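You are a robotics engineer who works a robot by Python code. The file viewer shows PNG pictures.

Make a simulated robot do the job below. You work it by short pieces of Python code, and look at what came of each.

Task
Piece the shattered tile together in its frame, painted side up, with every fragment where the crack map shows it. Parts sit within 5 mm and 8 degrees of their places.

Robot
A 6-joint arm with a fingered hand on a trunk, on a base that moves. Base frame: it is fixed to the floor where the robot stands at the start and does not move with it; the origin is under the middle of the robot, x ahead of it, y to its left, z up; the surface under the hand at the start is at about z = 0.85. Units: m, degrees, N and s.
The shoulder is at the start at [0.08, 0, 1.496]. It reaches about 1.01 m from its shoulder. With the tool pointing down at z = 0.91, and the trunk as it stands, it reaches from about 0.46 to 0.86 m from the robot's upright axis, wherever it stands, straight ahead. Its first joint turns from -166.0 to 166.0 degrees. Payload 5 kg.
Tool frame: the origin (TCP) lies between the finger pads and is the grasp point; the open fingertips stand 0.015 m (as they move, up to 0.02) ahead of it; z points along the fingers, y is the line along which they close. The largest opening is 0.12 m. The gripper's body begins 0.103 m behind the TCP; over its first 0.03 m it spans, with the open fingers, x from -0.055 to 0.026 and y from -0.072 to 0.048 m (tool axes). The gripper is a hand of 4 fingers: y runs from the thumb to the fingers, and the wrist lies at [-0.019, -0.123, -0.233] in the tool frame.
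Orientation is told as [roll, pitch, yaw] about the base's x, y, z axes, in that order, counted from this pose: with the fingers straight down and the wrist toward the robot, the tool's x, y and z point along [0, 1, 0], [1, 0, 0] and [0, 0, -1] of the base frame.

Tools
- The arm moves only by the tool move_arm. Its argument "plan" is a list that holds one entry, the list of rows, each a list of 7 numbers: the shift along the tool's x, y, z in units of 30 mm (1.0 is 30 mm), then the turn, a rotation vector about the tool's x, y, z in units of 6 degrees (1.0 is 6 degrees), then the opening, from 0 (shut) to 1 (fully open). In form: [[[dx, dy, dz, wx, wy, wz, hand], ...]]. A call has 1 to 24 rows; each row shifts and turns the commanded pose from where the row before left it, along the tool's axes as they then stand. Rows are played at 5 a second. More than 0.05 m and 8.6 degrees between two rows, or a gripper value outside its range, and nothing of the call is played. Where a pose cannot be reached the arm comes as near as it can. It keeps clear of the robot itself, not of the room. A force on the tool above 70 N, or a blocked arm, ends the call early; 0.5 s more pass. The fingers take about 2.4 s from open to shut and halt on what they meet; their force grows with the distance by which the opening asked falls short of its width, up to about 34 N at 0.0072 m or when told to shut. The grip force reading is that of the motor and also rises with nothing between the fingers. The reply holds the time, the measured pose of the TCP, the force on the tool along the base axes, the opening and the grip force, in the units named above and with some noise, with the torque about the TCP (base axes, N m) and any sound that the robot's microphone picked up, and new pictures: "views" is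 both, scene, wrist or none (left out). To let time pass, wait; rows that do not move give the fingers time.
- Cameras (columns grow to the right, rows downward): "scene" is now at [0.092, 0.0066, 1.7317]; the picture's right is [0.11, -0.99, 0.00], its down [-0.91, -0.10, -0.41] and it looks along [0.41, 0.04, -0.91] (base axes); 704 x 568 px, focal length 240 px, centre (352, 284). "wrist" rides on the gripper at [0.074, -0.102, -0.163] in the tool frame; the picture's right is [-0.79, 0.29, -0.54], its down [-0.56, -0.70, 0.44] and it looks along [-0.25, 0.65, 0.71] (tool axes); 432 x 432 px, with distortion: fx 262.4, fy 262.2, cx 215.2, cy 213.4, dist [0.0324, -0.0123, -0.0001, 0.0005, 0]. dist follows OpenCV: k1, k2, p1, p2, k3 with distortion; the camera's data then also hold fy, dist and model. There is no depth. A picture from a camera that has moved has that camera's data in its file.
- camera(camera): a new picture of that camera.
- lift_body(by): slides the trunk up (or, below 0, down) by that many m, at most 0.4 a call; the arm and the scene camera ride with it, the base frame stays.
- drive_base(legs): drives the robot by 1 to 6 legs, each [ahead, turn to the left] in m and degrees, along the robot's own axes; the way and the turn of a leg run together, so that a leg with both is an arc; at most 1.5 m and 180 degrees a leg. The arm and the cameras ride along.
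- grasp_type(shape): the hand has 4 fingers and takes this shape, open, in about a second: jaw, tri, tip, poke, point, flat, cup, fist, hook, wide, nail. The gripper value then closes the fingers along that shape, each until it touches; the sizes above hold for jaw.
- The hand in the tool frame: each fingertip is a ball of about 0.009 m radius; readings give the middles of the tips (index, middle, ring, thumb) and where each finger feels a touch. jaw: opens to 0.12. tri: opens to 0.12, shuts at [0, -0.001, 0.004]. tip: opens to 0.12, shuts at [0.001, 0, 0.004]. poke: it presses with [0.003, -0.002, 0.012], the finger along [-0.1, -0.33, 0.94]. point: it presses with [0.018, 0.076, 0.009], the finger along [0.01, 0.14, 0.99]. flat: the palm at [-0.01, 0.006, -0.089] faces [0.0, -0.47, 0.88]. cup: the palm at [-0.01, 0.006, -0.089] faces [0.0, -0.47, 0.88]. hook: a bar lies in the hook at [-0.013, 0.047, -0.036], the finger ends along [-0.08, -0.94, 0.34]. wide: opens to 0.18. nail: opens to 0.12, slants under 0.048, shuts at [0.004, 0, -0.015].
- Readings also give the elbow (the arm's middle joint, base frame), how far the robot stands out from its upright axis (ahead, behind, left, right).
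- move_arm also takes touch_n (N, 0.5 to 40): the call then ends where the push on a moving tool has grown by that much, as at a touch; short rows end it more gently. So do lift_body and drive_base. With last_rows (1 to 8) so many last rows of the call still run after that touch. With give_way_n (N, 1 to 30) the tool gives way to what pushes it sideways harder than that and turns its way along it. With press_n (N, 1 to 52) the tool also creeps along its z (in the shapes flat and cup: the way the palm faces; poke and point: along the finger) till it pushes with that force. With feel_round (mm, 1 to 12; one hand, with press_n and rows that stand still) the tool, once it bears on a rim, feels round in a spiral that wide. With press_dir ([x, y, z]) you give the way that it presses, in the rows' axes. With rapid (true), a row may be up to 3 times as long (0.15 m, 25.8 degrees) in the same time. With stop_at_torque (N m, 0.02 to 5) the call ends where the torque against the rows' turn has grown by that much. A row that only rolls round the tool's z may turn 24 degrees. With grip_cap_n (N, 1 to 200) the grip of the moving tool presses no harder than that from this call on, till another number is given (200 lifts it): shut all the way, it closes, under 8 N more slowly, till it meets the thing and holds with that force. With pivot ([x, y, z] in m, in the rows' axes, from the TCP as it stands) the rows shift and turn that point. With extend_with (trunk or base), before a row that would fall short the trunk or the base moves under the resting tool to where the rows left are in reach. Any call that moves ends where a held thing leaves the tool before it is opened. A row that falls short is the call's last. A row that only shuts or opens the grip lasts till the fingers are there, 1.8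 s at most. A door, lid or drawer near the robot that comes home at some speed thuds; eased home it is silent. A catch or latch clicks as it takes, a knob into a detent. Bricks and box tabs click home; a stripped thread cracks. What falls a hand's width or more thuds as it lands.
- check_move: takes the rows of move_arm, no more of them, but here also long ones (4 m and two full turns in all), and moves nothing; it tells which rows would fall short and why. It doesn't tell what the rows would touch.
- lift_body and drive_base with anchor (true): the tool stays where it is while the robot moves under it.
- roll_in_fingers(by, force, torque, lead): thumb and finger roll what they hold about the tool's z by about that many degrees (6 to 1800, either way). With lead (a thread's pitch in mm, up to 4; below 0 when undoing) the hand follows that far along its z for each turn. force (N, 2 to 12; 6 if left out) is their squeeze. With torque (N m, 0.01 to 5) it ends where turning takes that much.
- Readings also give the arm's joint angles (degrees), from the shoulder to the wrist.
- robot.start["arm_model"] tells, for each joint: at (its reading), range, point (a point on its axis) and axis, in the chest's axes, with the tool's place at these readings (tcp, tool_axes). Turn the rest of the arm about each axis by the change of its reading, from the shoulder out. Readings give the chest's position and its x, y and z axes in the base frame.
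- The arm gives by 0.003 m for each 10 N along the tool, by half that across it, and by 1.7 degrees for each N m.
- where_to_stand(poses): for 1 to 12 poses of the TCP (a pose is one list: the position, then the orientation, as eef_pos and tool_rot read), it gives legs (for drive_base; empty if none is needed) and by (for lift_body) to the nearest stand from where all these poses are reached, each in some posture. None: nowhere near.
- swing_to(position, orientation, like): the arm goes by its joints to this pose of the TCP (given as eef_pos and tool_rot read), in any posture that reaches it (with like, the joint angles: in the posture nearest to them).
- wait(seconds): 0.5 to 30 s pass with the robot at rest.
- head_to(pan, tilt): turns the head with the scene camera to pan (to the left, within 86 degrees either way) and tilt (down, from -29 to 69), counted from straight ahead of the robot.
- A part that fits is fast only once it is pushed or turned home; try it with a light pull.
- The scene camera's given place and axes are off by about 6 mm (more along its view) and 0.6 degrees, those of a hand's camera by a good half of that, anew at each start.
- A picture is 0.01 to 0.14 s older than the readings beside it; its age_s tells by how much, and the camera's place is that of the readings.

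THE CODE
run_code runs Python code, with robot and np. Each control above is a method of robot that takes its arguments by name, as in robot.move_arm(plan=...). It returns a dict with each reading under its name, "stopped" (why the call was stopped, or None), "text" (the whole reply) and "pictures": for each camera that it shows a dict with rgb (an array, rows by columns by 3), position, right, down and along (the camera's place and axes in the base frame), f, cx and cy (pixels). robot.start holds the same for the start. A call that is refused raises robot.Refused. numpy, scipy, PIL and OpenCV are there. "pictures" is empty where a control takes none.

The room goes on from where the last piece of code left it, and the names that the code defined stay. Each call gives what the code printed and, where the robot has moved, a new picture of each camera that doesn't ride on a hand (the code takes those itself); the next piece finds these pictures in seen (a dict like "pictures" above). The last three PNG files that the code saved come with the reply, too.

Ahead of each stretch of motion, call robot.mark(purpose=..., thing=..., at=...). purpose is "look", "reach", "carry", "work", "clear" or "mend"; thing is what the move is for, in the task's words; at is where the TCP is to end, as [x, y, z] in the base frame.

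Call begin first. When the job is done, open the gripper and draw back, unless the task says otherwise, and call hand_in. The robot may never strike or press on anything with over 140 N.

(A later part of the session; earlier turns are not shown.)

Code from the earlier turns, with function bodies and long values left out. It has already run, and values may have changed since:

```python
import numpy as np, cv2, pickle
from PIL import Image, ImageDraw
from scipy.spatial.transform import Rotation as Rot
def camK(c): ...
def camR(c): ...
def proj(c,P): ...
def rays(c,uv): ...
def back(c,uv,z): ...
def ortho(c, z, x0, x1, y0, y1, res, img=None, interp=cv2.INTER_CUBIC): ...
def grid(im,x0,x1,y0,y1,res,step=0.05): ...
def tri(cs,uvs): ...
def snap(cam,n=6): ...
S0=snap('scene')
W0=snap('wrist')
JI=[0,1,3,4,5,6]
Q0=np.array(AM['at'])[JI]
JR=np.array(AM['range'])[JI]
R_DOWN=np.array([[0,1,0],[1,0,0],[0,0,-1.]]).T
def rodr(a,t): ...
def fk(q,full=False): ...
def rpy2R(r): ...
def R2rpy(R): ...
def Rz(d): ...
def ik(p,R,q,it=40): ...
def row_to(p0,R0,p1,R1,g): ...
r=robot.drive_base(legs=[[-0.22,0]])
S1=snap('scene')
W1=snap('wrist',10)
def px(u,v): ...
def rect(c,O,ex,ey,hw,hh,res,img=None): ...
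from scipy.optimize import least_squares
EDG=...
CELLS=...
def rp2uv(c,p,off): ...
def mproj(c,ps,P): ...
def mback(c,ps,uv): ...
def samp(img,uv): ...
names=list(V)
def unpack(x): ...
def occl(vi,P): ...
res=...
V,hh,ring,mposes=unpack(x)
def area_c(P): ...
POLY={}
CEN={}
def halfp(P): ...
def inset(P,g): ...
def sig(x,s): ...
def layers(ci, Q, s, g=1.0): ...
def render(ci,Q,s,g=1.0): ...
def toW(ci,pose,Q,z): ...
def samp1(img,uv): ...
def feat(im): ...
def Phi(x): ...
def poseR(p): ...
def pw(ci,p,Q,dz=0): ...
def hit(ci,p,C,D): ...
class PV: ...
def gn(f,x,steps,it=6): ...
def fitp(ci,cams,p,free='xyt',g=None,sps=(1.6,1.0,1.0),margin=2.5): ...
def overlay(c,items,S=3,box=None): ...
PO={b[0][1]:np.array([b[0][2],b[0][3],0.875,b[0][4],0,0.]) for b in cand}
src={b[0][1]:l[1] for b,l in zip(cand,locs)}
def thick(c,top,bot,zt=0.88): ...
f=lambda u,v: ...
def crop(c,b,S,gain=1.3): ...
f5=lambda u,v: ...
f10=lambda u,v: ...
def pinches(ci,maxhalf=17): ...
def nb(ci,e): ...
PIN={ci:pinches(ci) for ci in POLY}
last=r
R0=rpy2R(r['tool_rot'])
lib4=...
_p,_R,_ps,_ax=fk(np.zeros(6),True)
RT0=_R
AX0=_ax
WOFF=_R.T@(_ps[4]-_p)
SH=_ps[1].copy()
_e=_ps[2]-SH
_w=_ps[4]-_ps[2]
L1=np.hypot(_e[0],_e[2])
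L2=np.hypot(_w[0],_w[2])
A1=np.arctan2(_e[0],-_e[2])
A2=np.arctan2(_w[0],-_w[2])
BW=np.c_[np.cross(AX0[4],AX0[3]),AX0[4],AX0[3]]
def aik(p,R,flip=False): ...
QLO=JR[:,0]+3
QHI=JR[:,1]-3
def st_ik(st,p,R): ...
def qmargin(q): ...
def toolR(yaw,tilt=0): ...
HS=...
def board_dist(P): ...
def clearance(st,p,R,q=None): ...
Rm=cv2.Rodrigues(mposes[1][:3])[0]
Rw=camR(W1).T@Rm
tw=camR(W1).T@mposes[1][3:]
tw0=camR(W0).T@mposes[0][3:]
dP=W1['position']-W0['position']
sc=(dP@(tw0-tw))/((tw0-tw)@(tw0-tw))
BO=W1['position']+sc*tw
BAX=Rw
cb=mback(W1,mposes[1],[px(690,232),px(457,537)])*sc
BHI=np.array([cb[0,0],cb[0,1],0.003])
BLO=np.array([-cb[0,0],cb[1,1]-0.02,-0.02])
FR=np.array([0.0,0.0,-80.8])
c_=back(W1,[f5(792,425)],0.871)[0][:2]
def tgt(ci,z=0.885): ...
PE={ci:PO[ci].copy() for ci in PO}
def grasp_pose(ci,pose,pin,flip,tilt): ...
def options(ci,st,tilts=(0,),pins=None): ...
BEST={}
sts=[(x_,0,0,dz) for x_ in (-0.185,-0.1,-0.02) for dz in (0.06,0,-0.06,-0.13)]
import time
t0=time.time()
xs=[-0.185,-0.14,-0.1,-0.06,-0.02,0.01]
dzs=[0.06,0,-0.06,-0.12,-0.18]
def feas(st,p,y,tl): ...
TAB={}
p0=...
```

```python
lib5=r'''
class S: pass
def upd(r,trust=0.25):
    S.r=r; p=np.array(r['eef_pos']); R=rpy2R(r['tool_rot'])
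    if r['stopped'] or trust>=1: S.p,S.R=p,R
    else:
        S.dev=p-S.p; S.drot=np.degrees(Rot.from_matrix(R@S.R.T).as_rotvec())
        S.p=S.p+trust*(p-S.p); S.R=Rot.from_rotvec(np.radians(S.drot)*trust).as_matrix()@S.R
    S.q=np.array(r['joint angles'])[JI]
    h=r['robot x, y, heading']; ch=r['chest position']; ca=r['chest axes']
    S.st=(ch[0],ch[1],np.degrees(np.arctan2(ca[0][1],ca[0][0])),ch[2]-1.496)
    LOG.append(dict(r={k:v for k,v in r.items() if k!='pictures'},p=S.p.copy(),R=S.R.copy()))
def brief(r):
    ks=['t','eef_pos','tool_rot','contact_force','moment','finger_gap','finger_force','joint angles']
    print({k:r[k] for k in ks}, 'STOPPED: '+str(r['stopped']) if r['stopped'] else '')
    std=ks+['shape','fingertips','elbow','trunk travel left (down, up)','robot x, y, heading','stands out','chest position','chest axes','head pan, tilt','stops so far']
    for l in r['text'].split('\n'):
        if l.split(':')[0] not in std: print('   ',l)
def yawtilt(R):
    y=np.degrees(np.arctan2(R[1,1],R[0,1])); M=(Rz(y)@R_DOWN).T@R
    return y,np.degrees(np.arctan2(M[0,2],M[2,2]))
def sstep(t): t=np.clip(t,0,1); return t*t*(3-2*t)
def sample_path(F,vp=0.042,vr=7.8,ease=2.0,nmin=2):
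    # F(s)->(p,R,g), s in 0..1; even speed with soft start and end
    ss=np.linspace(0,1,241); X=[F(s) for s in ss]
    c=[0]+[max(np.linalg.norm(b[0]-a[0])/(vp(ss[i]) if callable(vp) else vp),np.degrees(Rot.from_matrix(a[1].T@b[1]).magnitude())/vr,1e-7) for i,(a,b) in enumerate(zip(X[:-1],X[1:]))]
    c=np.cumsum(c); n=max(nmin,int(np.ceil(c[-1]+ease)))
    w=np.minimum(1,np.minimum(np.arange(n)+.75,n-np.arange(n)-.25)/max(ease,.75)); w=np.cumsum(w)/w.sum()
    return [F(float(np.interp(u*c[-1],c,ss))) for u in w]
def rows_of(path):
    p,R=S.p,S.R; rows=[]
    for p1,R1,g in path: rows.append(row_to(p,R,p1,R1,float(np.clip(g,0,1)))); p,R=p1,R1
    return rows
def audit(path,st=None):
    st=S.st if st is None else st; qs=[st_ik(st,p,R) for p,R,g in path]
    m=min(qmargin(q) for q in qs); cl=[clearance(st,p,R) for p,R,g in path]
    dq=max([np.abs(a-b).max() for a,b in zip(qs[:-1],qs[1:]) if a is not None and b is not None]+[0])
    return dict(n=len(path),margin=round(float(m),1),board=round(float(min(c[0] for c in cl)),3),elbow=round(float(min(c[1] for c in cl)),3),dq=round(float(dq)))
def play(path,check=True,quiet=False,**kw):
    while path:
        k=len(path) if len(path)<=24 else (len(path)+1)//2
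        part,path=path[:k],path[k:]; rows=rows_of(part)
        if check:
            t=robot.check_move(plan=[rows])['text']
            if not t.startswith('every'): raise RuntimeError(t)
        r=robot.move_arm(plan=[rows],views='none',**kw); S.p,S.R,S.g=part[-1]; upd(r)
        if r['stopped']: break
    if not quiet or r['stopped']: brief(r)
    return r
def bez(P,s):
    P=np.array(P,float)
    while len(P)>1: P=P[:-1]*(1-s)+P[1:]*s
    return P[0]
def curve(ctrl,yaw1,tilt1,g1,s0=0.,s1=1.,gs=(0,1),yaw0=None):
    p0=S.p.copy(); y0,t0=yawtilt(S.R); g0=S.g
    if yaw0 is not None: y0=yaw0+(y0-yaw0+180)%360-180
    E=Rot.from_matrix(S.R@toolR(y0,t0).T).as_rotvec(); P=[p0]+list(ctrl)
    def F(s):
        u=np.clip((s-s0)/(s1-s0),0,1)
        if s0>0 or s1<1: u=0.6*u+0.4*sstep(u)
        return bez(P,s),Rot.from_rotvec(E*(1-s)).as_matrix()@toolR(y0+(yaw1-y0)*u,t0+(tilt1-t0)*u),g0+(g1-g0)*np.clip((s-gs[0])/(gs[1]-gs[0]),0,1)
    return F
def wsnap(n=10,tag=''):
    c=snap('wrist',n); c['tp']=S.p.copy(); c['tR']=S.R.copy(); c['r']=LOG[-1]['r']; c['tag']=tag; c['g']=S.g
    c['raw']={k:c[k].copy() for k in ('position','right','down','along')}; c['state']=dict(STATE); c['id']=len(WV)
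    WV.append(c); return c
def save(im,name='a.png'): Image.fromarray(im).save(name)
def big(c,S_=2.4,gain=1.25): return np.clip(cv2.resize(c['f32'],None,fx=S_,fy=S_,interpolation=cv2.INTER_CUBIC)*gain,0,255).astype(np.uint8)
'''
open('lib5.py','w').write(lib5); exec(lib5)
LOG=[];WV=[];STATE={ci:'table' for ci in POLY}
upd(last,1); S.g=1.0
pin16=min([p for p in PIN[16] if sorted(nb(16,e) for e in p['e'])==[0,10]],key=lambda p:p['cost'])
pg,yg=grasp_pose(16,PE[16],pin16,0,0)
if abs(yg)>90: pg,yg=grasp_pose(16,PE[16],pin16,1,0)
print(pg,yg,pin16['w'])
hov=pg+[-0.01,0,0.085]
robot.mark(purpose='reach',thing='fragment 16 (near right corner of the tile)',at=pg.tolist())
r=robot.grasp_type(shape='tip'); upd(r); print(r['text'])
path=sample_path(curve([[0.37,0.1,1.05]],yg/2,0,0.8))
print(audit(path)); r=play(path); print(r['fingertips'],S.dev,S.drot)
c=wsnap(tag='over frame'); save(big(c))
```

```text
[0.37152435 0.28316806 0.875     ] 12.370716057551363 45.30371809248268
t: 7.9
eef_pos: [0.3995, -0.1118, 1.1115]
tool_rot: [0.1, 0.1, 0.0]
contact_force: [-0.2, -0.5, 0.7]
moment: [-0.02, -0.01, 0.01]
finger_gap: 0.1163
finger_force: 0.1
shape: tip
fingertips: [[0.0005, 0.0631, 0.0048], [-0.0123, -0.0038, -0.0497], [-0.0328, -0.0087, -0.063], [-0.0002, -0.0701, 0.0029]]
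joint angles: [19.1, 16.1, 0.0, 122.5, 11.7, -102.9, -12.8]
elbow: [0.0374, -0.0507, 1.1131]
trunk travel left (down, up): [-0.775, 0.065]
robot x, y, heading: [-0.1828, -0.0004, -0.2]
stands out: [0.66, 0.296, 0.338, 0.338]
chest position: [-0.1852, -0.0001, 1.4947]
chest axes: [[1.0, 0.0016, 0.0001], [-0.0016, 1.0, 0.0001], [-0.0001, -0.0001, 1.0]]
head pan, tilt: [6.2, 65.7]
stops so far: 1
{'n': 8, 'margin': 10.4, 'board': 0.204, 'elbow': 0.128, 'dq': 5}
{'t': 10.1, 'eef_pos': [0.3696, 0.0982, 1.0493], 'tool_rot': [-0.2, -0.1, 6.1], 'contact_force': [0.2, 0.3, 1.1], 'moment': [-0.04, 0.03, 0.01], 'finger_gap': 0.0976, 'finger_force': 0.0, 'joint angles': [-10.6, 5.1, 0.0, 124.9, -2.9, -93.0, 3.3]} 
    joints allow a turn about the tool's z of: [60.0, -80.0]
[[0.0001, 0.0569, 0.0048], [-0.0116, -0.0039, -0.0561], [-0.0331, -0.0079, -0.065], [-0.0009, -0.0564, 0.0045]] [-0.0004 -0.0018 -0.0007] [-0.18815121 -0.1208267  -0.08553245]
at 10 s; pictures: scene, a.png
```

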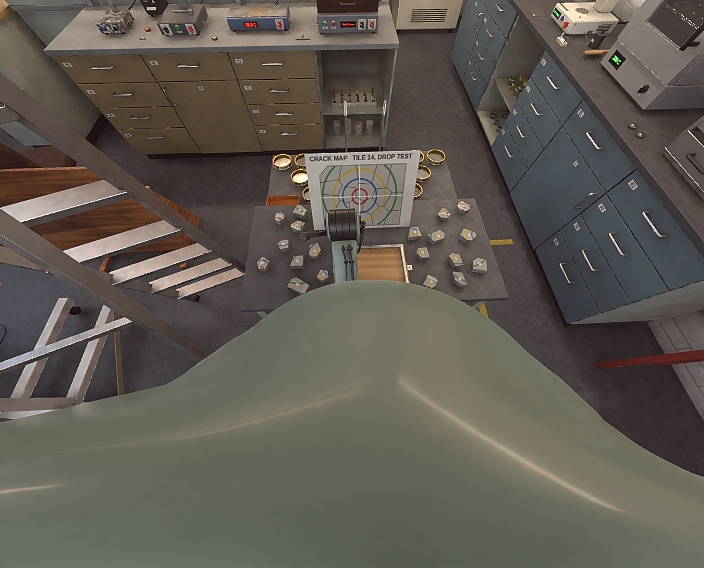

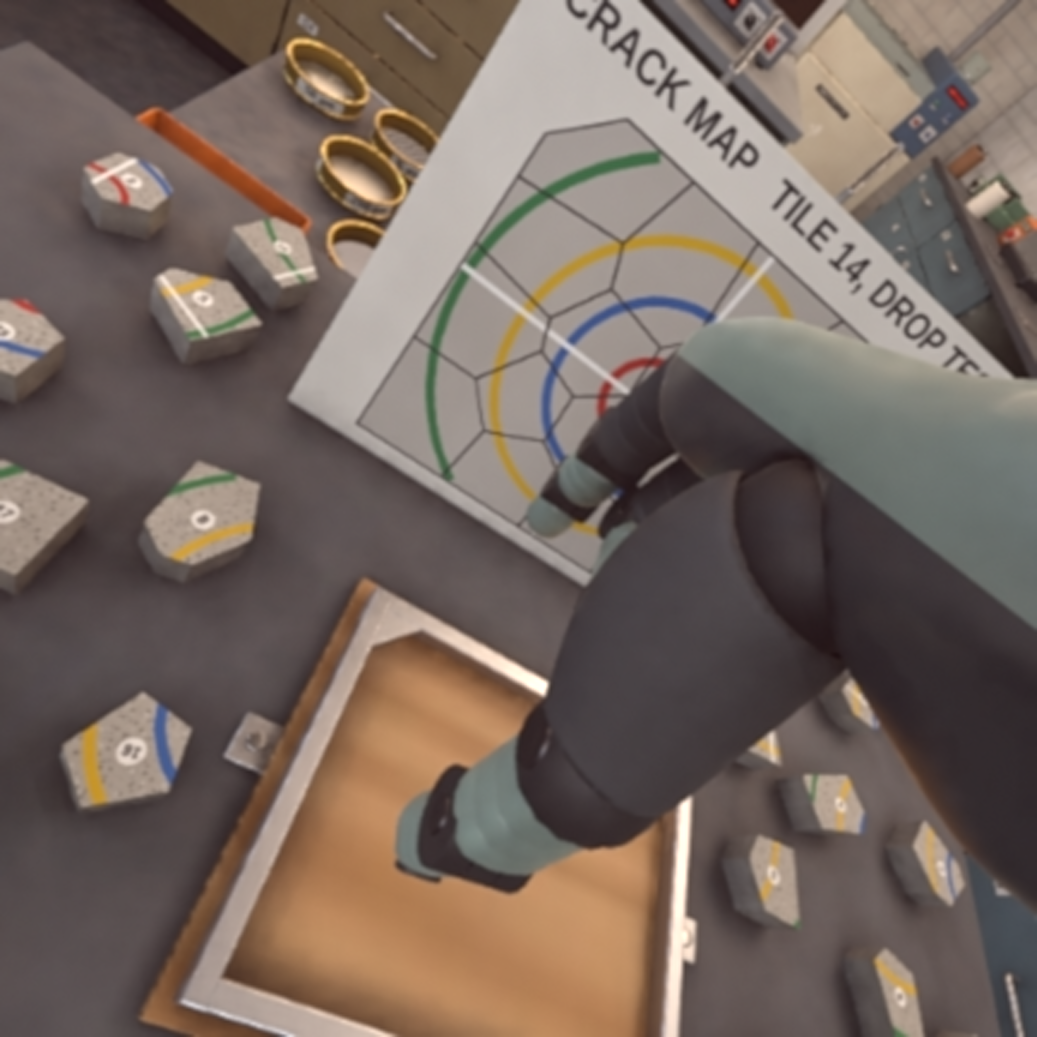

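```python
S2=snap('scene')
path=sample_path(curve([[0.365,0.25,1.04],hov],yg,0,(pin16['w']+24)/120))
print(audit(path)); r=play(path); print(r['fingertips'],S.dev,S.drot)
c=wsnap(tag='hover16'); save(big(c))
for c in WV:
    print(c['position']-(c['tp']+c['tR']@[0.074,-0.102,-0.163]), c['tR'].T@(c['position']-np.array(c['r']['eef_pos'])), np.round(camR(c)@rpy2R(c['r']['tool_rot']),4).tolist())
for c,r_ in ((W0,robot.start),(W1,last)):
    R_=rpy2R(r_['tool_rot']); print(R_.T@(c['position']-np.array(r_['eef_pos'])), np.round(camR(c)@R_,4).tolist())
```

```text
{'n': 8, 'margin': 19.6, 'board': 0.151, 'elbow': 0.128, 'dq': 4}
{'t': 12.2, 'eef_pos': [0.3595, 0.282, 0.9599], 'tool_rot': [-0.1, 0.2, 12.2], 'contact_force': [-0.1, 0.3, 0.4], 'moment': [-0.02, -0.02, 0.0], 'finger_gap': 0.0679, 'finger_force': 0.1, 'joint angles': [-34.2, 8.0, 0.0, 104.8, -13.5, -78.3, 20.7]} 
    joints allow a turn about the tool's z of: [80.0, -130.0]
[[0.0004, 0.0423, 0.0055], [-0.011, -0.0038, -0.0554], [-0.0331, -0.0079, -0.065], [0.0006, -0.0437, 0.0044]] [-2.02434634e-03 -1.16806437e-03 -1.00000000e-04] [-0.14026608  0.17414196 -0.17054131]
[-0.00085812 -0.0001038  -0.00051587] [ 0.07529892 -0.10242108 -0.16301045] [[-0.7893, 0.2891, -0.5417], [-0.5609, -0.6984, 0.4445], [-0.2498, 0.6547, 0.7134]]
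[-0.0004945   0.00020852  0.00126823] [ 0.07484039 -0.10076946 -0.16434467] [[-0.7896, 0.2863, -0.5427], [-0.5592, -0.6997, 0.4446], [-0.2525, 0.6545, 0.7126]]
[ 0.0737082  -0.10211438 -0.16369363] [[-0.7877, 0.2897, -0.5437], [-0.5619, -0.6996, 0.4413], [-0.2526, 0.6532, 0.7138]]
[ 0.07458493 -0.1036852  -0.16318936] [[-0.7883, 0.2882, -0.5437], [-0.5619, -0.6973, 0.4451], [-0.2508, 0.6563, 0.7115]]
at 12 s; pictures: scene, a.png
```

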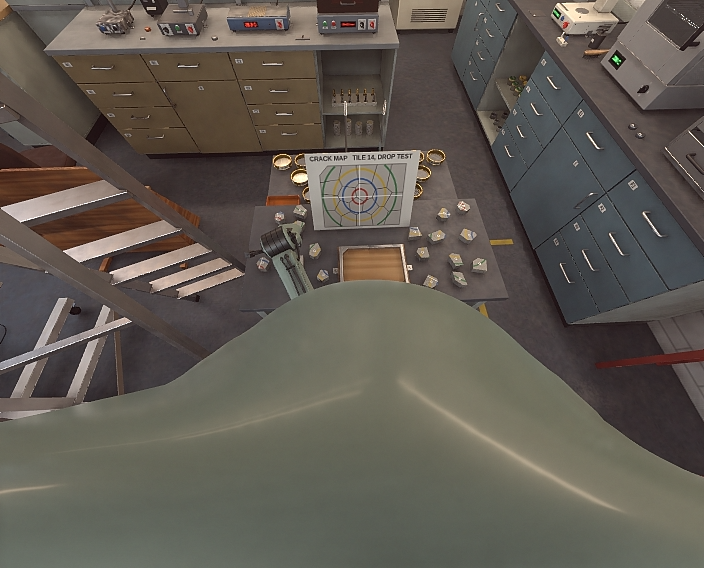

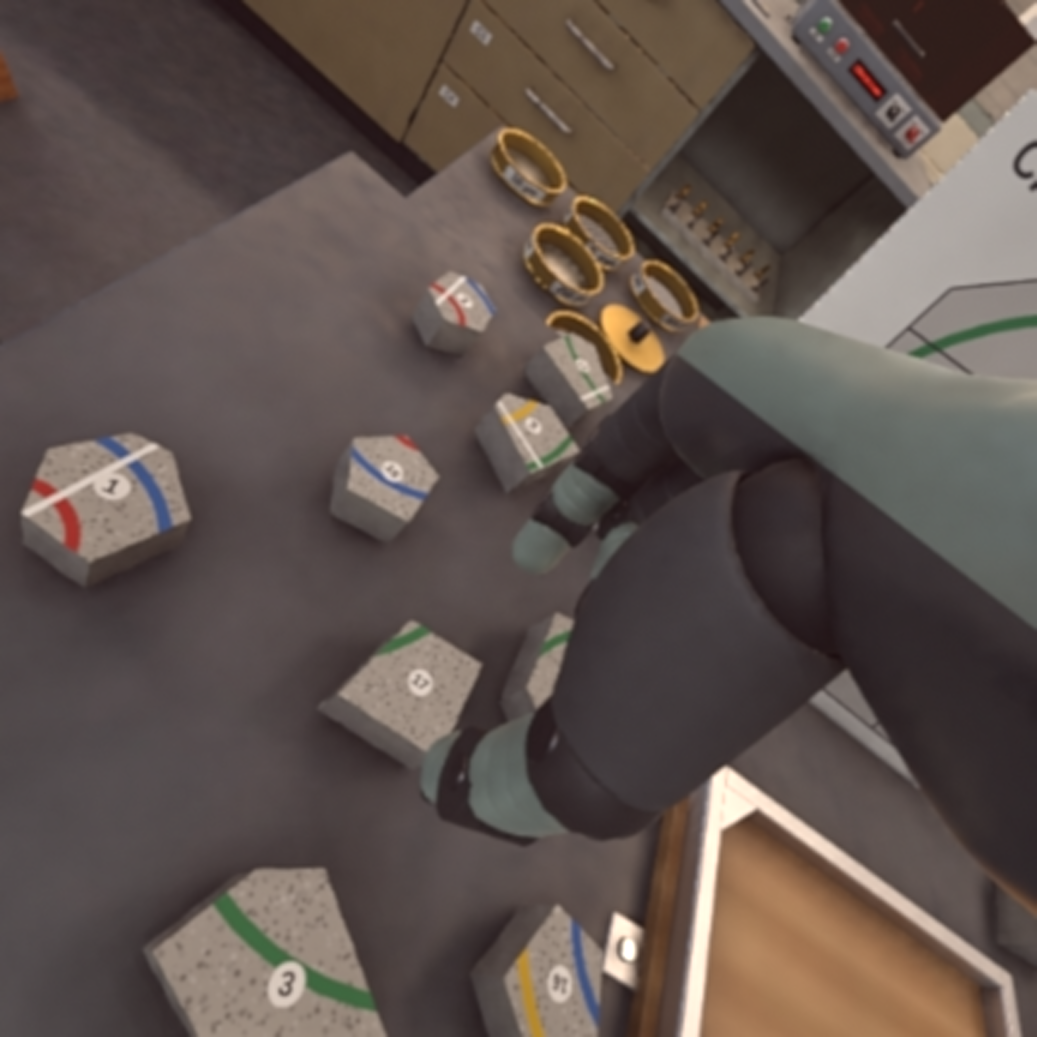

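```python
S3=snap('scene')
def handmask(c,ft,grow=3):
    m=np.zeros((432,432),np.uint8); k=1/2.4
    poly=np.array([(640,385),(680,345),(730,314),(800,316),(900,342),(1040,372),(1040,930),(940,860),(845,690),(660,815),(620,842),(560,835),(520,770),(545,700),(572,610),(596,535),(600,440)])*k
    cv2.fillPoly(m,[np.round(poly).astype(np.int32)],1)
    cam=dict(c); cam.update(position=np.array([0.0745,-0.102,-0.1635]),right=np.array([-0.7887,0.2883,-0.543]),down=np.array([-0.561,-0.6987,0.4439]),along=np.array([-0.2514,0.6547,0.7128]))
    ti=proj(cam,ft[0])+[-1,-3.3]; tt=proj(cam,ft[3])+[-1,-3.3]
    def hull(cs):
        th=np.linspace(0,2*np.pi,20); P=np.concatenate([np.c_[x+r*np.cos(th),y+r*np.sin(th)] for x,y,r in cs])
        cv2.fillConvexPoly(m,cv2.convexHull(np.round(P).astype(np.int32)),1)
    hull([(ti[0],ti[1],11),(ti[0]+17,ti[1]-20,14),(280,175,24)])
    hull([(tt[0],tt[1],15),(tt[0]+14,tt[1]+1,21)]); hull([(tt[0]+14,tt[1]+1,21),(tt[0]+32,tt[1]+3,25),(248,322,28)])
    return cv2.dilate(m,cv2.getStructuringElement(cv2.MORPH_ELLIPSE,(2*grow+1,2*grow+1)))>0
for c in WV: c['mask']=handmask(c,np.array(c['r']['fingertips']))
for c in (W0,W1):
    m=np.zeros((432,432),np.uint8)
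    cv2.fillPoly(m,[np.round(np.array([(495,470),(540,410),(660,320),(720,298),(800,305),(900,350),(1000,358),(1000,900),(900,800),(810,650),(640,760),(560,810),(505,872),(420,905),(360,895),(360,830),(420,740),(490,690),(520,640),(545,530)])*.432).astype(np.int32)],1)
    c['mask']=cv2.dilate(m,np.ones((5,5),np.uint8))>0
outs=[]
for c in WV:
    im=big(c,1.8); mm=cv2.resize(c['mask'].astype(np.uint8),None,fx=1.8,fy=1.8,interpolation=cv2.INTER_NEAREST)
    cv2.drawContours(im,cv2.findContours(mm,0,1)[0],-1,(0,255,255),1); outs.append(im)
save(np.hstack(outs))
# map refit
f24=lambda u,v:np.array([(u+.5)/2.4-.5,(v+.5)/2.4-.5])
d={'BL':(358,425),'C2':(545,133),'C1':(628,118),'T2':(758,243),'a':(622,243),'q':(477,379),'B2':(517,524)}
ok,rv,tv=cv2.solvePnP(np.array([np.r_[V[n],0] for n in d]),np.array([f24(*p) for p in d.values()]),camK(W0),W0['dist'],flags=cv2.SOLVEPNP_IPPE)
views=[W0,W1,S0,S1,WV[0],S3]; wt=[1,1,.3,.3,1,.3]
x=np.r_[np.concatenate([V[n] for n in names]),90,ring,np.concatenate(list(mposes)+[np.r_[rv.ravel(),tv.ravel()],mposes[3]])]
for it in range(4):
    Vv,h,rg,ps=unpack(x); obs=[]; robs=[]
    w=4 if it<2 else 3
    for vi,c in enumerate(views):
        img=c['f32']; Hh,Ww=img.shape[:2]; mk=c.get('mask',np.zeros((Hh,Ww),bool))
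        def okf(uv):
            u=np.clip(np.round(uv).astype(int),0,[Ww-1,Hh-1])
            return (uv[...,0].min(1)>2)&(uv[...,1].min(1)>2)&(uv[...,0].max(1)<Ww-3)&(uv[...,1].max(1)<Hh-3)&~mk[u[...,1],u[...,0]].any(1)
        L=[];LN=[];LE=[]
        for ei,(a_,b_) in enumerate(EDG):
            A,B_=Vv[a_],Vv[b_]; l=np.linalg.norm(B_-A); t=(B_-A)/l; nn=np.array([-t[1],t[0]])
            for s in np.arange(3.5,l-3,2.):
                P=A+s*t; rr=np.linalg.norm(P-rg[:2])
                if np.min(np.abs(rr-rg[2:]))<5.5 or np.min(np.abs(P-rg[:2]))<5 or occl(vi,P): continue
                L.append(P);LN.append(nn);LE.append(ei)
        L=np.array(L);LN=np.array(LN); ts=np.arange(-w,w+.01,0.25)
        uv=mproj(c,ps[vi],L[:,None]+ts[None,:,None]*LN[:,None]); ok=okf(uv); g=samp(img,uv).mean(-1)
        for i in np.where(ok)[0]:
            lo,hi=g[i,:3].mean(),g[i,-3:].mean(); base=lo+(hi-lo)*Phi(ts/1.0) if LE[i]>=41 else np.linspace(lo,hi,len(ts)); dk=base-g[i]
            if dk.max()<6: continue
            ww=np.clip(dk-0.4*dk.max(),0,None); t0=(ww*ts).sum()/ww.sum()
            obs.append((vi,LE[i],*mproj(c,ps[vi],L[i]+t0*LN[i])))
        for ri in range(4):
            th=np.arange(0,2*np.pi,3/rg[2+ri]); D=np.c_[np.cos(th),np.sin(th)]; L=rg[:2]+rg[2+ri]*D; ts=np.arange(-7,7.01,.25)
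            uv=mproj(c,ps[vi],L[:,None]+ts[None,:,None]*D[:,None]); g=samp(img,uv)
            ok=okf(uv)&(np.abs(L[:,0])<116)&(np.abs(L[:,1])<83)&(np.abs(L-rg[:2]).min(1)>5)
            for i in np.where(ok)[0]:
                if occl(vi,L[i]): continue
                q=g[i]/g[i].sum(1,keepdims=True); dk=np.linalg.norm(q-(q[:3].mean(0)+q[-3:].mean(0))/2,axis=1)
                if dk.max()<0.04: continue
                ww=np.clip(dk-0.3*dk.max(),0,None); t0=(ww*ts).sum()/ww.sum()
                robs.append((vi,ri,*mproj(c,ps[vi],L[i]+t0*D[i])))
    obs=np.array(obs); robs=np.array(robs); x0=x.copy()
    sol=least_squares(res if callable(res) else None,x,loss='soft_l1',f_scale=0.3,x_scale='jac',max_nfev=30) if callable(res) else None
    if sol is None:
        def res(x):
            Vv,h,rg,ps=unpack(x); out=[]
            A=np.array([Vv[e[0]] for e in EDG]);B_=np.array([Vv[e[1]] for e in EDG]); t=B_-A; t/=np.linalg.norm(t,axis=1,keepdims=True); N=np.c_[-t[:,1],t[:,0]]
            for vi,c in enumerate(views):
                o=obs[obs[:,0]==vi]; P=mback(c,ps[vi],o[:,2:]); e=o[:,1].astype(int)
                out.append(wt[vi]*((P-A[e])*N[e]).sum(1))
                o=robs[robs[:,0]==vi]; P=mback(c,ps[vi],o[:,2:])
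                out.append(wt[vi]*(np.linalg.norm(P-rg[:2],axis=1)-rg[2:][o[:,1].astype(int)]))
            out.append(0.02*(x-x0)[:2*len(names)])
            return np.concatenate(out)
        sol=least_squares(res,x,loss='soft_l1',f_scale=0.3,x_scale='jac',max_nfev=30)
    x=sol.x; print(it,len(obs),len(robs),np.median(np.abs(sol.fun)))
V2,hh2,ring2,mposes2=unpack(x); print(hh2,ring2); print({n:np.round(V2[n]-V[n],2).tolist() for n in V})
# is it a Voronoi diagram?
names_c=list(CELLS); x0v=np.concatenate([CEN[c] for c in names_c])
def vres(x):
    s=dict(zip(names_c,x.reshape(-1,2))); o=[]
    for a_,b_ in EDG[:41]:
        cs=[c for c in CELLS if a_ in CELLS[c].split() and b_ in CELLS[c].split()]; A,B_=s[cs[0]],s[cs[1]]; n=(B_-A)/np.linalg.norm(B_-A)
        o+=[(V2[k]-(A+B_)/2)@n for k in (a_,b_)]
    return o
sv=least_squares(vres,x0v); print('voronoi rms',np.std(sv.fun),np.abs(sv.fun).max())
```

```text
0 3076 1891 0.0502187594576327
1 3085 1893 0.05343977225319038
2 3084 1893 0.04847234845756674
3 3083 1893 0.05212749716150213
90.18505630019183 [ -8.01905982   4.12919496  21.9623488   50.01368546  76.02435287
 108.03233323]
{'a': [0.32, 0.16], 'b': [0.31, 0.19], 'c': [0.16, 0.1], 'd': [0.13, 0.1], 'e': [0.03, 0.08], 'f': [-0.03, 0.1], 'g': [-0.11, 0.06], 'h': [-0.17, 0.07], 'i': [-0.13, 0.1], 'j': [-0.08, 0.12], 'k': [0.0, 0.08], 'l': [0.08, 0.2], 'm': [0.19, -0.35], 'n': [0.25, 0.15], 'o': [0.34, 0.18], 'p': [0.36, 0.17], 'q': [0.28, 0.2], 'r': [0.31, 0.02], 's': [0.13, 0.31], 't': [0.12, 0.14], 'u': [0.03, 0.12], 'v': [-0.01, 0.16], 'w': [-0.18, 0.13], 'T1': [0.4, 0.19], 'T2': [0.13, 0.19], 'T3': [0.04, 0.19], 'T4': [-0.09, 0.19], 'R1': [0.0, 0.04], 'R2': [0.0, 0.09], 'B4': [-0.22, -0.19], 'B3': [-0.0, -0.19], 'B2': [0.1, -0.19], 'B1': [0.18, -0.19], 'L3': [0.0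, 0.09], 'L2': [0.0, 0.19], 'L1': [0.0, -0.02], 'TR': [0.0, 0.19], 'BR': [0.0, -0.19], 'BL': [0.0, -0.19], 'C1': [0.18, 0.19], 'C2': [0.0, 0.01]}
voronoi rms 0.07556068156421093 0.2619865020892961
at 12 s; pictures: a.png
```

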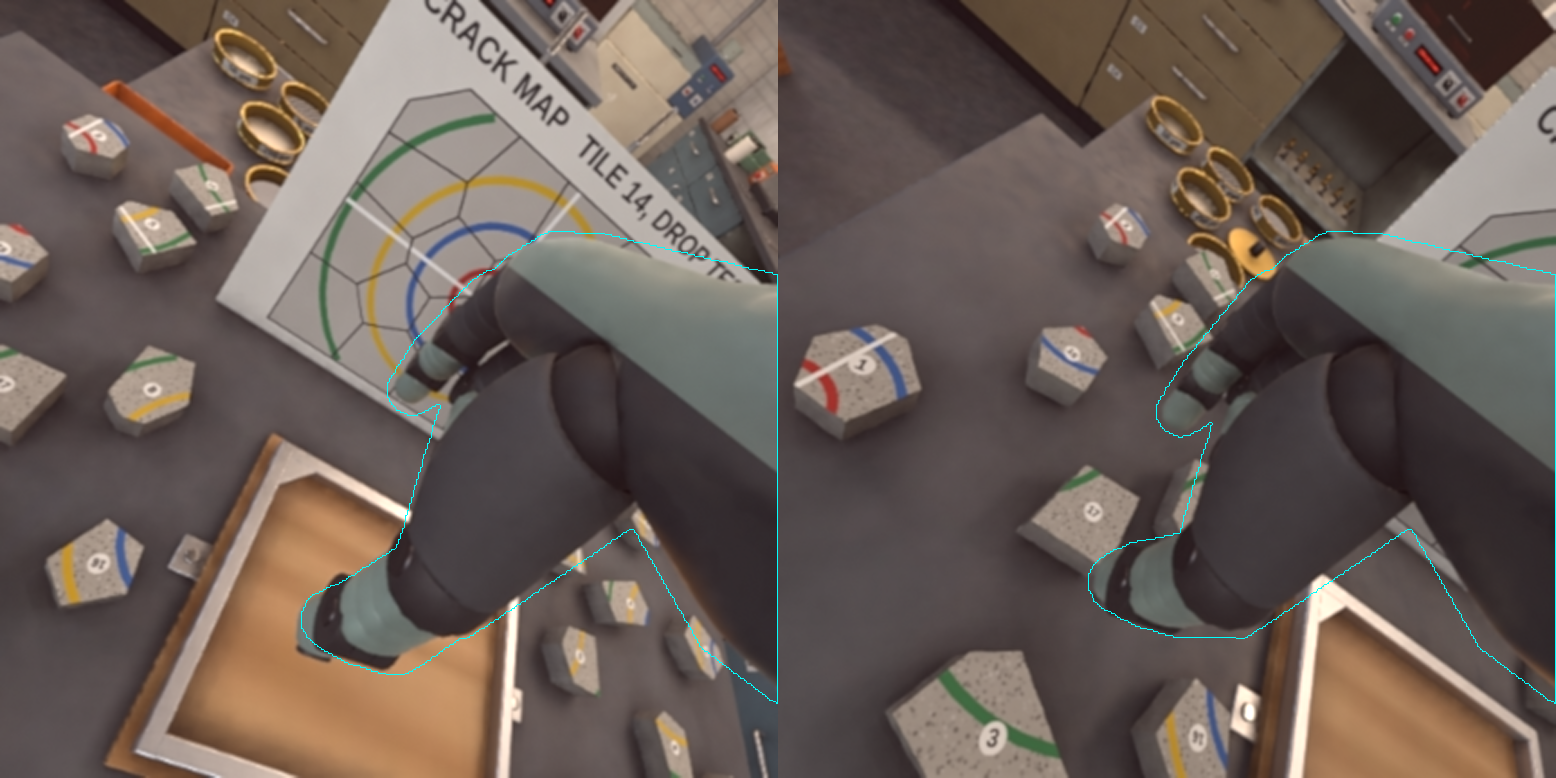

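```python
sd=dict(zip(names_c,sv.x.reshape(-1,2))); OUT=np.array([(-120,-90),(120,-90),(120,90),(-96,90),(-120,66.)])
def clip(P,n,d):
    o=[]
    for a,b in zip(P,np.roll(P,-1,0)):
        fa,fb=a@n-d,b@n-d
        if fa<=0:o.append(a)
        if fa*fb<0:o.append(a+(b-a)*fa/(fa-fb))
    return np.array(o)
for ci in CELLS:
    P=OUT.copy()
    for cj in CELLS:
        if cj!=ci: n=sd[cj]-sd[ci]; P=clip(P,n,n@(sd[cj]+sd[ci])/2)
    P=P-[0,0.1]*(np.abs(P[:,1:])<89.9)
    Pn=np.array([P[np.linalg.norm(P-v,axis=1).argmin()] for v in POLY[ci]]); assert len(P)==len(Pn)
    POLY[ci]=Pn; CEN[ci]=area_c(Pn)[1]
RC=np.array([-8.,4.]); RRAD=[22,50,76,108]
lib6=r'''
def T4(R,p): T=np.eye(4); T[:3,:3]=R; T[:3,3]=p; return T
def Tinv(T): return T4(T[:3,:3].T,-T[:3,:3].T@T[:3,3])
def camT(c): return T4(camR(c).T,c['position'])
def setcam(c,T): c['position']=T[:3,3].copy(); c['right'],c['down'],c['along']=T[:3,:3].T.copy()
def dT(x): return T4(Rot.from_rotvec(np.radians(x[3:6])).as_matrix(),np.array(x[:3])/1000)
def pT(p): return T4(poseR(p),p[:3])
def Tp(T,th0=0):
    R=T[:3,:3]; ry=np.arcsin(R[0,2]); rx=np.arctan2(-R[1,2],R[2,2]); th=np.degrees(np.arctan2(-R[0,1],R[0,0]))
    return np.r_[T[:3,3],th0+(th-th0+180)%360-180,np.degrees(rx),np.degrees(ry)]
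ST7=np.array([5e-5,5e-5,5e-5,.05,.1,.1,.05])
def factor(ci,c,p,coarse=False):
    x,vs=fitp(ci,[c],p,'xyt',sps=(3,2,1.3,1) if coarse else (1.5,1))
    if x is None: return None
    v=vs[0]
    if v.frac<0.55: return None
    f=lambda x:v.res(x[:6],x[6]); r=f(x)
    J=np.stack([(f(x+np.eye(7)[i]*ST7[i])-f(x-np.eye(7)[i]*ST7[i]))/(2*ST7[i]) for i in range(7)],1)
    sg=np.sqrt((r**2).mean())*(5 if 'dist' in c else 4)
    Q,R=np.linalg.qr(J/sg)
    return dict(ci=ci,x=x,R=R,b=Q.T@r/sg,Tc=camT(c),e=float(np.median(v.e)),frac=v.frac,area=v.area,con=float(v.co[0].mean()))
def fres(f,Tc,Tpiece,g):
    x=np.r_[Tp(f['Tc']@Tinv(Tc)@Tpiece,f['x'][3]),g]
    return f['R']@(x-f['x'])+f['b']
def ppose(key):
    v=PW[key]; return np.array([v[0],v[1],G['zt'] if key[1].startswith('table') else G['zp'],v[2],0,0.])
def occluders(c,ci):
    # hide what the other fragments and the held one cover
    return c.get('mask')
def addfactors(c,coarse=False,only=None,verbose=True):
    c.setdefault('F',{})
    for ci,s in c['state'].items():
        if s=='held' or (only and ci not in only) or (ci,s) not in PW: continue
        p=ppose((ci,s)); uv=proj(c,pw(ci,p,POLY[ci]))
        if not np.isfinite(uv).all() or abs(area_c(uv)[0])<(350 if 'dist' in c else 0): continue
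        try: f=factor(ci,c,p,coarse)
        except np.linalg.LinAlgError: f=None
        c['F'].pop((ci,s),None)
        if f is None: continue
        ok=f['con']>75 and f['e']<(13 if 'dist' in c else 26) and np.linalg.norm(f['x'][:2]-p[:2])<(0.02 if coarse else 0.006) and abs(f['x'][3]-p[3])<7
        if verbose: print('  %d:%s d(%.1f,%.1f,%.1f) e%.0f f%.1f'%(ci,'' if ok else 'BAD',*((f['x'][:2]-p[:2])*1000),f['x'][3]-p[3],f['e'],f['frac']),end='')
        if ok: c['F'][(ci,s)]=f
    if verbose: print()
TCN=T4(np.linalg.svd(np.array([[-0.7887,0.2883,-0.543],[-0.561,-0.6987,0.4439],[-0.2514,0.6547,0.7128]]).T)[0]@np.linalg.svd(np.array([[-0.7887,0.2883,-0.543],[-0.561,-0.6987,0.4439],[-0.2514,0.6547,0.7128]]).T)[2],[0.0745,-0.102,-0.1635])
def Tmean(A,B,w=.5): return T4(Rot.from_rotvec(w*Rot.from_matrix(B[:3,:3]@A[:3,:3].T).as_rotvec()).as_matrix()@A[:3,:3],A[:3,3]*(1-w)+B[:3,3]*w)
def tool_meas(c):
    A=T4(rpy2R(c['r']['tool_rot']),c['r']['eef_pos']); B=camT(c['raw'])@Tinv(TCN)
    return Tmean(A,B,WCAM)
def viewT(c,dv=None,he=None,se=None):
    if 'dist' in c: return c['Tm']@dT(c['dv'] if dv is None else dv)@TCN@dT(G['he'] if he is None else he)
    return camT(c['raw'])@dT(c['dv'] if dv is None else dv)@dT(G['se'] if se is None else se)
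def toolT(c): return c['Tm']@dT(c['dv'])
def prep(c):
    c.setdefault('raw',{k:c[k].copy() for k in ('position','right','down','along')}); c.setdefault('dv',np.zeros(6))
    if 'dist' in c:
        c['Tm']=tool_meas(c)
        if 'mask' not in c: c['mask']=handmask(c,np.array(c['r']['fingertips']))
    setcam(c,viewT(c))
'''
open('lib6.py','w').write(lib6); exec(lib6)
WCAM=0.5
G=dict(zt=0.876,zp=0.885,he=np.zeros(6),se=np.zeros(6)); GAP=0.6
PW={(ci,'table'):PO[ci][[0,1,3]].copy() for ci in PO}
W0['r']=robot.start; W1['r']=last
for c in (W0,W1,S0,S1,S2,S3): c['state']=dict(STATE)
ALL=[W0,W1]+WV+[S0,S2,S3]
for c in ALL: prep(c)
addfactors(S3,True,only=[1,2,3,4,6,8,9,17,18,19,12,15])
for k,f in S3['F'].items(): PW[k]=f['x'][[0,1,3]]
addfactors(S2,True); addfactors(S0,True,only=[2,4,7,8,9,10,11,13,14,17])
for k in PW:
    if PW[k][1]<0: PW[k][1]+=0.007
for c in ALL[:4]: addfactors(c,True)
```

```text
1: d(-1.3,-0.1,0.4) e13 f2.1  2: d(2.2,0.2,0.3) e14 f1.9  3: d(0.3,-9.6,0.8) e16 f2.2  4: d(2.1,-0.3,-0.6) e13 f2.0  6: d(-0.9,-0.1,-0.8) e14 f2.0  8: d(0.9,0.3,4.9) e20 f2.0  9: d(1.7,-0.1,-2.8) e13 f2.1  12: d(-1.7,-0.0,-2.7) e17 f2.1  15: d(-0.6,-0.8,1.4) e15 f1.9  17: d(-1.0,0.1,0.3) e11 f1.9  18: d(-0.1,-9.8,-0.4) e14 f2.0  19: d(-1.1,-0.6,-1.5) e16 f2.0
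  1: d(0.1,0.0,-0.4) e12 f2.1  2: d(-0.1,0.3,0.4) e13 f1.9  3: d(0.1,0.7,-0.3) e15 f2.2  4: d(-0.3,0.3,-0.4) e12 f2.0  5: d(-0.8,0.0,0.1) e15 f1.7  6: d(0.2,0.1,0.3) e13 f2.0  7: d(2.9,-2.2,-0.9) e14 f2.0  8: d(0.5,0.0,1.3) e16 f2.1  9: d(-0.3,0.4,0.1) e16 f2.1  10: d(1.9,-1.0,-1.8) e18 f2.0  11: d(3.0,-1.1,-0.6) e18 f2.0  12: d(-0.3,0.3,2.6) e17 f2.1  13: d(1.3,-1.7,-0.9) e15 f2.3  14: d(3.6,-1.7,-0.5) e13 f2.1  15: d(0.3,0.6,-0.6) e14 f1.9  16: d(-0.5,0.3,-0.7) e10 f2.1  17: d(0.0,0.1,0.4) e12 f1.9  18: d(-0.5,-0.5,2.8) e14 f2.0  19: d(0.1,0.5,-0.2) e17 f1.9
  2: d(-2.6,0.2,0.1) e13 f1.8  4: d(-2.6,0.7,0.3) e13 f1.8  7: d(-0.5,-0.5,0.1) e18 f1.8  8: d(-1.5,-0.3,-2.6) e16 f2.0  9: d(-2.2,0.6,2.5) e15 f1.9  10: d(-0.7,-0.3,-0.8) e14 f1.9  11: d(-0.4,-0.4,0.4) e19 f2.0  13: d(-0.3,-0.4,1.0) e15 f2.1  14: d(-0.4,-0.3,-0.1) e13 f2.1  17: d(-2.3,-0.4,-0.6) e13 f1.8
  2: d(-2.7,3.1,-0.9) e5 f1.5  3: d(-3.1,1.7,-0.6) e5 f0.7  4: d(-3.2,1.5,0.4) e5 f1.0
  1: d(1.9,4.4,-1.3) e4 f1.3  2:BAD d(-33.5,1.8,-20.6) e1 f0.7  3: d(-0.6,2.9,-0.8) e5 f1.8  6: d(0.2,4.3,-0.9) e4 f1.3  17: d(0.6,5.4,-0.2) e4 f1.6  19: d(1.3,3.5,-0.1) e4 f1.2
  2: d(4.2,1.1,-0.7) e4 f1.1  4: d(3.5,0.1,1.2) e4 f1.8  6: d(4.6,0.0,0.3) e4 f1.4  10: d(-0.2,1.6,-0.1) e5 f1.7  11: d(1.0,0.3,2.4) e6 f1.6  12: d(2.1,2.9,2.8) e6 f1.4  13: d(-0.0,-0.1,-0.7) e6 f1.7  14: d(2.7,-0.4,-0.2) e5 f0.7  15: d(1.2,3.4,1.9) e4 f1.4  16: d(0.5,2.8,-2.0) e4 f0.7  18: d(3.4,-0.8,1.6) e4 f1.8
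  3:BAD d(-82.3,42.7,-170.0) e15 f1.0  5: d(0.0,-1.4,0.9) e4 f0.7  7: d(3.4,-3.9,0.6) e5 f1.3  10: d(-0.1,-2.4,-0.2) e4 f1.7  11: d(1.4,-3.3,2.2) e5 f1.5  12: d(1.5,-0.8,2.4) e5 f1.1  13: d(1.0,-3.5,-1.3) e5 f1.8  14: d(3.2,-3.3,0.3) e5 f1.5  16: d(0.4,0.3,-2.7) e5 f1.3
at 12 s; pictures: none, as the robot has not moved
```

```python
lib7=r'''
from scipy.sparse import lil_matrix
SIGV=np.array([.6,.6,.6,.12,.12,.12]); SIGS=np.array([.3,.3,.3,.03,.03,.03])
TIPOBS=[]
def BA(views,free_g=True,free_glob=True,verbose=True,free_keys=None):
    global GAP
    keys=sorted(set(k for c in views for k in c['F'] if free_keys is None or k in free_keys)); ki={k:i for i,k in enumerate(keys)}
    NG=15; nv=len(views); o2=NG+6*nv
    x0=np.r_[G['he'],G['se'],G['zt']*1000,G['zp']*1000,GAP,np.concatenate([c['dv'] for c in views]),np.concatenate([PW[k]*[1000,1000,1] for k in keys]+[[]])]
    def Tpiece(x,k):
        v=x[o2+3*ki[k]:o2+3*ki[k]+3] if k in ki else PW[k]*[1000,1000,1]
        return T4(Rz(v[2]),[v[0]/1000,v[1]/1000,(x[12] if k[1].startswith('table') else x[13])/1000])
    gi=list(range(NG)) if free_glob else []
    blocks=[]
    for i,c in enumerate(views):
        iv=list(range(NG+6*i,NG+6*i+6)); ig=[j for j in gi if j>=12 or (j<6)==('dist' in c)]
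        for k,f in c['F'].items():
            ip=list(range(o2+3*ki[k],o2+3*ki[k]+3)) if k in ki else []
            blocks.append((lambda x,c=c,f=f,k=k,iv=iv: fres(f,viewT(c,x[iv],x[:6],x[6:12]),Tpiece(x,k),x[14]),ig+iv+ip,(c,k)))
        blocks.append((lambda x,iv=iv,c=c: x[iv]/(SIGV if 'dist' in c else SIGS),iv,None))
    if free_glob:
        blocks.append((lambda x:np.r_[x[:6]/[3,3,3,.4,.4,.4],x[6:12]/[6,6,9,.6,.6,.6],(x[12]-876)/20,(x[13]-ZP0[0]*1000)/ZP0[1],(x[14]-.7)/2],gi,None))
        for ft,uv in TIPOBS:
            def tf(x,ft=ft,uv=uv):
                cam=dict(W0); setcam(cam,TCN@dT(x[:6])); return (proj(cam,ft)-uv)/1.0
            blocks.append((tf,list(range(6)),None))
    x=x0.copy(); n=len(x)
    for it in range(4):
        Hs=np.eye(n)*1e-6; gr=np.zeros(n); chi=[]
        for f,idx,tag in blocks:
            r=f(x); J=np.zeros((len(r),len(idx)))
            for j,ii in enumerate(idx): x[ii]+=.01; J[:,j]=(f(x)-r)/.01; x[ii]-=.01
            w=1/(1+(r@r)/12) if tag else 1
            Hs[np.ix_(idx,idx)]+=w*J.T@J; gr[idx]+=w*J.T@r
            if tag: chi.append((r@r,tag[0].get('id','-'),tag[1]))
        d=-np.linalg.solve(Hs,gr); x+=d
        if np.abs(d).max()<0.02: break
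    sd_=np.sqrt(np.diag(np.linalg.inv(Hs)))
    if free_glob: G['he']=x[:6].copy(); G['se']=x[6:12].copy(); G['zt']=x[12]/1000; G['zp']=x[13]/1000; GAP=x[14]
    for i,c in enumerate(views): c['dv']=x[NG+6*i:NG+6*i+6].copy(); c['sd']=sd_[NG+6*i:NG+6*i+6]; setcam(c,viewT(c))
    for k in keys: PW[k]=x[o2+3*ki[k]:o2+3*ki[k]+3]/[1000,1000,1]; PSD[k]=sd_[o2+3*ki[k]:o2+3*ki[k]+3]
    if verbose:
        if free_glob: print('he',np.round(x[:6],2),np.round(sd_[:6],2),'\nse',np.round(x[6:12],2),'zt,zp,g',np.round(x[12:15],2),np.round(sd_[12:15],2))
        chi.sort(key=lambda t:-t[0]); print('chi med %.1f'%np.median([c[0] for c in chi]+[0]),[(round(c[0]),c[1],c[2]) for c in chi[:4]])
'''
open('lib7.py','w').write(lib7); exec(lib7)
PSD={}; ZP0=[0.885,20]
BA(ALL)
for c in ALL: addfactors(c,only=[k[0] for k in c['F']],verbose=False)
BA(ALL)
for c in ALL: print(np.round(c['dv'],2))
print({k[0]:(np.round(PW[k],4).tolist(),np.round(PSD[k],1).tolist()) for k in PW})
c=WV[1]
save(np.hstack([crop(c,(200,195,260,255),12),crop(c,(165,285,225,345),12)]))
cam=dict(W0); setcam(cam,TCN@dT(G['he']))
for c in WV: print(proj(cam,np.array(c['r']['fingertips'])[[0,3]]))
it=[(pw(k[0],ppose(k),inset(POLY[k[0]],GAP),dz),(0,255,255) if dz==0 else (255,255,0)) for k in PW for dz in (0,-0.024)]
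save(overlay(WV[1],it,5,(0,100,280,432)),'b.png')
```

```text
he [ 2.28 -0.83  0.34  0.2   0.02  0.1 ] [2.61 2.43 2.66 0.11 0.09 0.1 ] 
se [-3.43 -1.42 15.99  0.27 -0.02 -0.13] zt,zp,g [8.8107e+02 8.8500e+02 5.4000e-01] [ 2.84 20.    0.03]
chi med 3.8 [(25, '-', (17, 'table')), (17, 1, (5, 'table')), (17, '-', (17, 'table')), (16, 0, (16, 'table'))]
he [ 2.3  -0.34 -0.08  0.2  -0.01  0.11] [2.61 2.41 2.65 0.1  0.09 0.1 ] 
se [-3.01 -1.   16.69  0.27 -0.05 -0.15] zt,zp,g [8.8156e+02 8.8500e+02 5.3000e-01] [ 2.84 20.    0.02]
chi med 3.0 [(30, '-', (17, 'table')), (21, 1, (5, 'table')), (18, 0, (16, 'table')), (17, '-', (4, 'table'))]
[ 0.35  0.49  0.27 -0.06  0.07 -0.02]
[-0.46 -0.29 -0.09  0.02 -0.07 -0.06]
[-0.49 -0.69 -0.33  0.15  0.04  0.19]
[ 0.53  0.52  0.08 -0.11 -0.02 -0.11]
[ 0.04  0.08  0.09 -0.02  0.    0.02]
[-0.02 -0.01 -0.11  0.01  0.   -0.01]
[-0.03 -0.07  0.04  0.01 -0.   -0.01]
{10: ([0.6287, 0.3253, 165.6852], [2.5, 2.9, 0.3]), 13: ([0.5845, 0.4084, 96.7397], [2.6, 2.8, 0.3]), 11: ([0.5448, 0.3186, 72.273], [2.5, 2.8, 0.2]), 14: ([0.4435, 0.3573, 240.9963], [2.5, 2.7, 0.3]), 15: ([0.431, 0.2244, 111.1948], [2.4, 2.6, 0.2]), 16: ([0.3714, 0.2839, 278.3632], [2.4, 2.6, 0.2]), 7: ([0.3459, 0.4192, 178.1853], [2.5, 2.6, 0.1]), 12: ([0.3207, 0.1716, 285.0923], [2.4, 2.5, 0.2]), 5: ([0.2659, 0.2579, 163.2046], [2.4, 2.5, 0.1]), 3: ([0.5661, -0.1825, 103.9518], [2.4, 2.8, 0.2]), 4: ([0.5582, -0.2774, 40.0798], [2.4, 2.8, 0.3]), 9: ([0.6818, -0.3119, 87.6149], [2.5, 2.9, 0.8]), 8: ([0.7334, -0.4005, 240.7531], [2.6, 3.0, 1.1]), 2: ([0.5785, -0.4082, 331.6723], [2.5, 2.8, 0.3]), 18: ([0.4682, -0.2182, 13.3487], [2.4, 2.7, 0.5]), 6: ([0.4507, -0.3493, 22.2933], [2.4, 2.7, 0.3]), 17: ([0.4376, -0.4418, 356.5077], [2.5, 2.7, 0.3]), 1: ([0.3672, -0.3575, 11.636], [2.4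, 2.6, 0.3]), 19: ([0.339, -0.2458, 154.4679], [2.4, 2.6, 0.2])}
[[226.91398906 220.50636245]
 [182.66480888 348.33535911]]
[[221.97377544 232.37311663]
 [187.94367466 327.45920968]]
at 12 s; pictures: a.png, b.png
```

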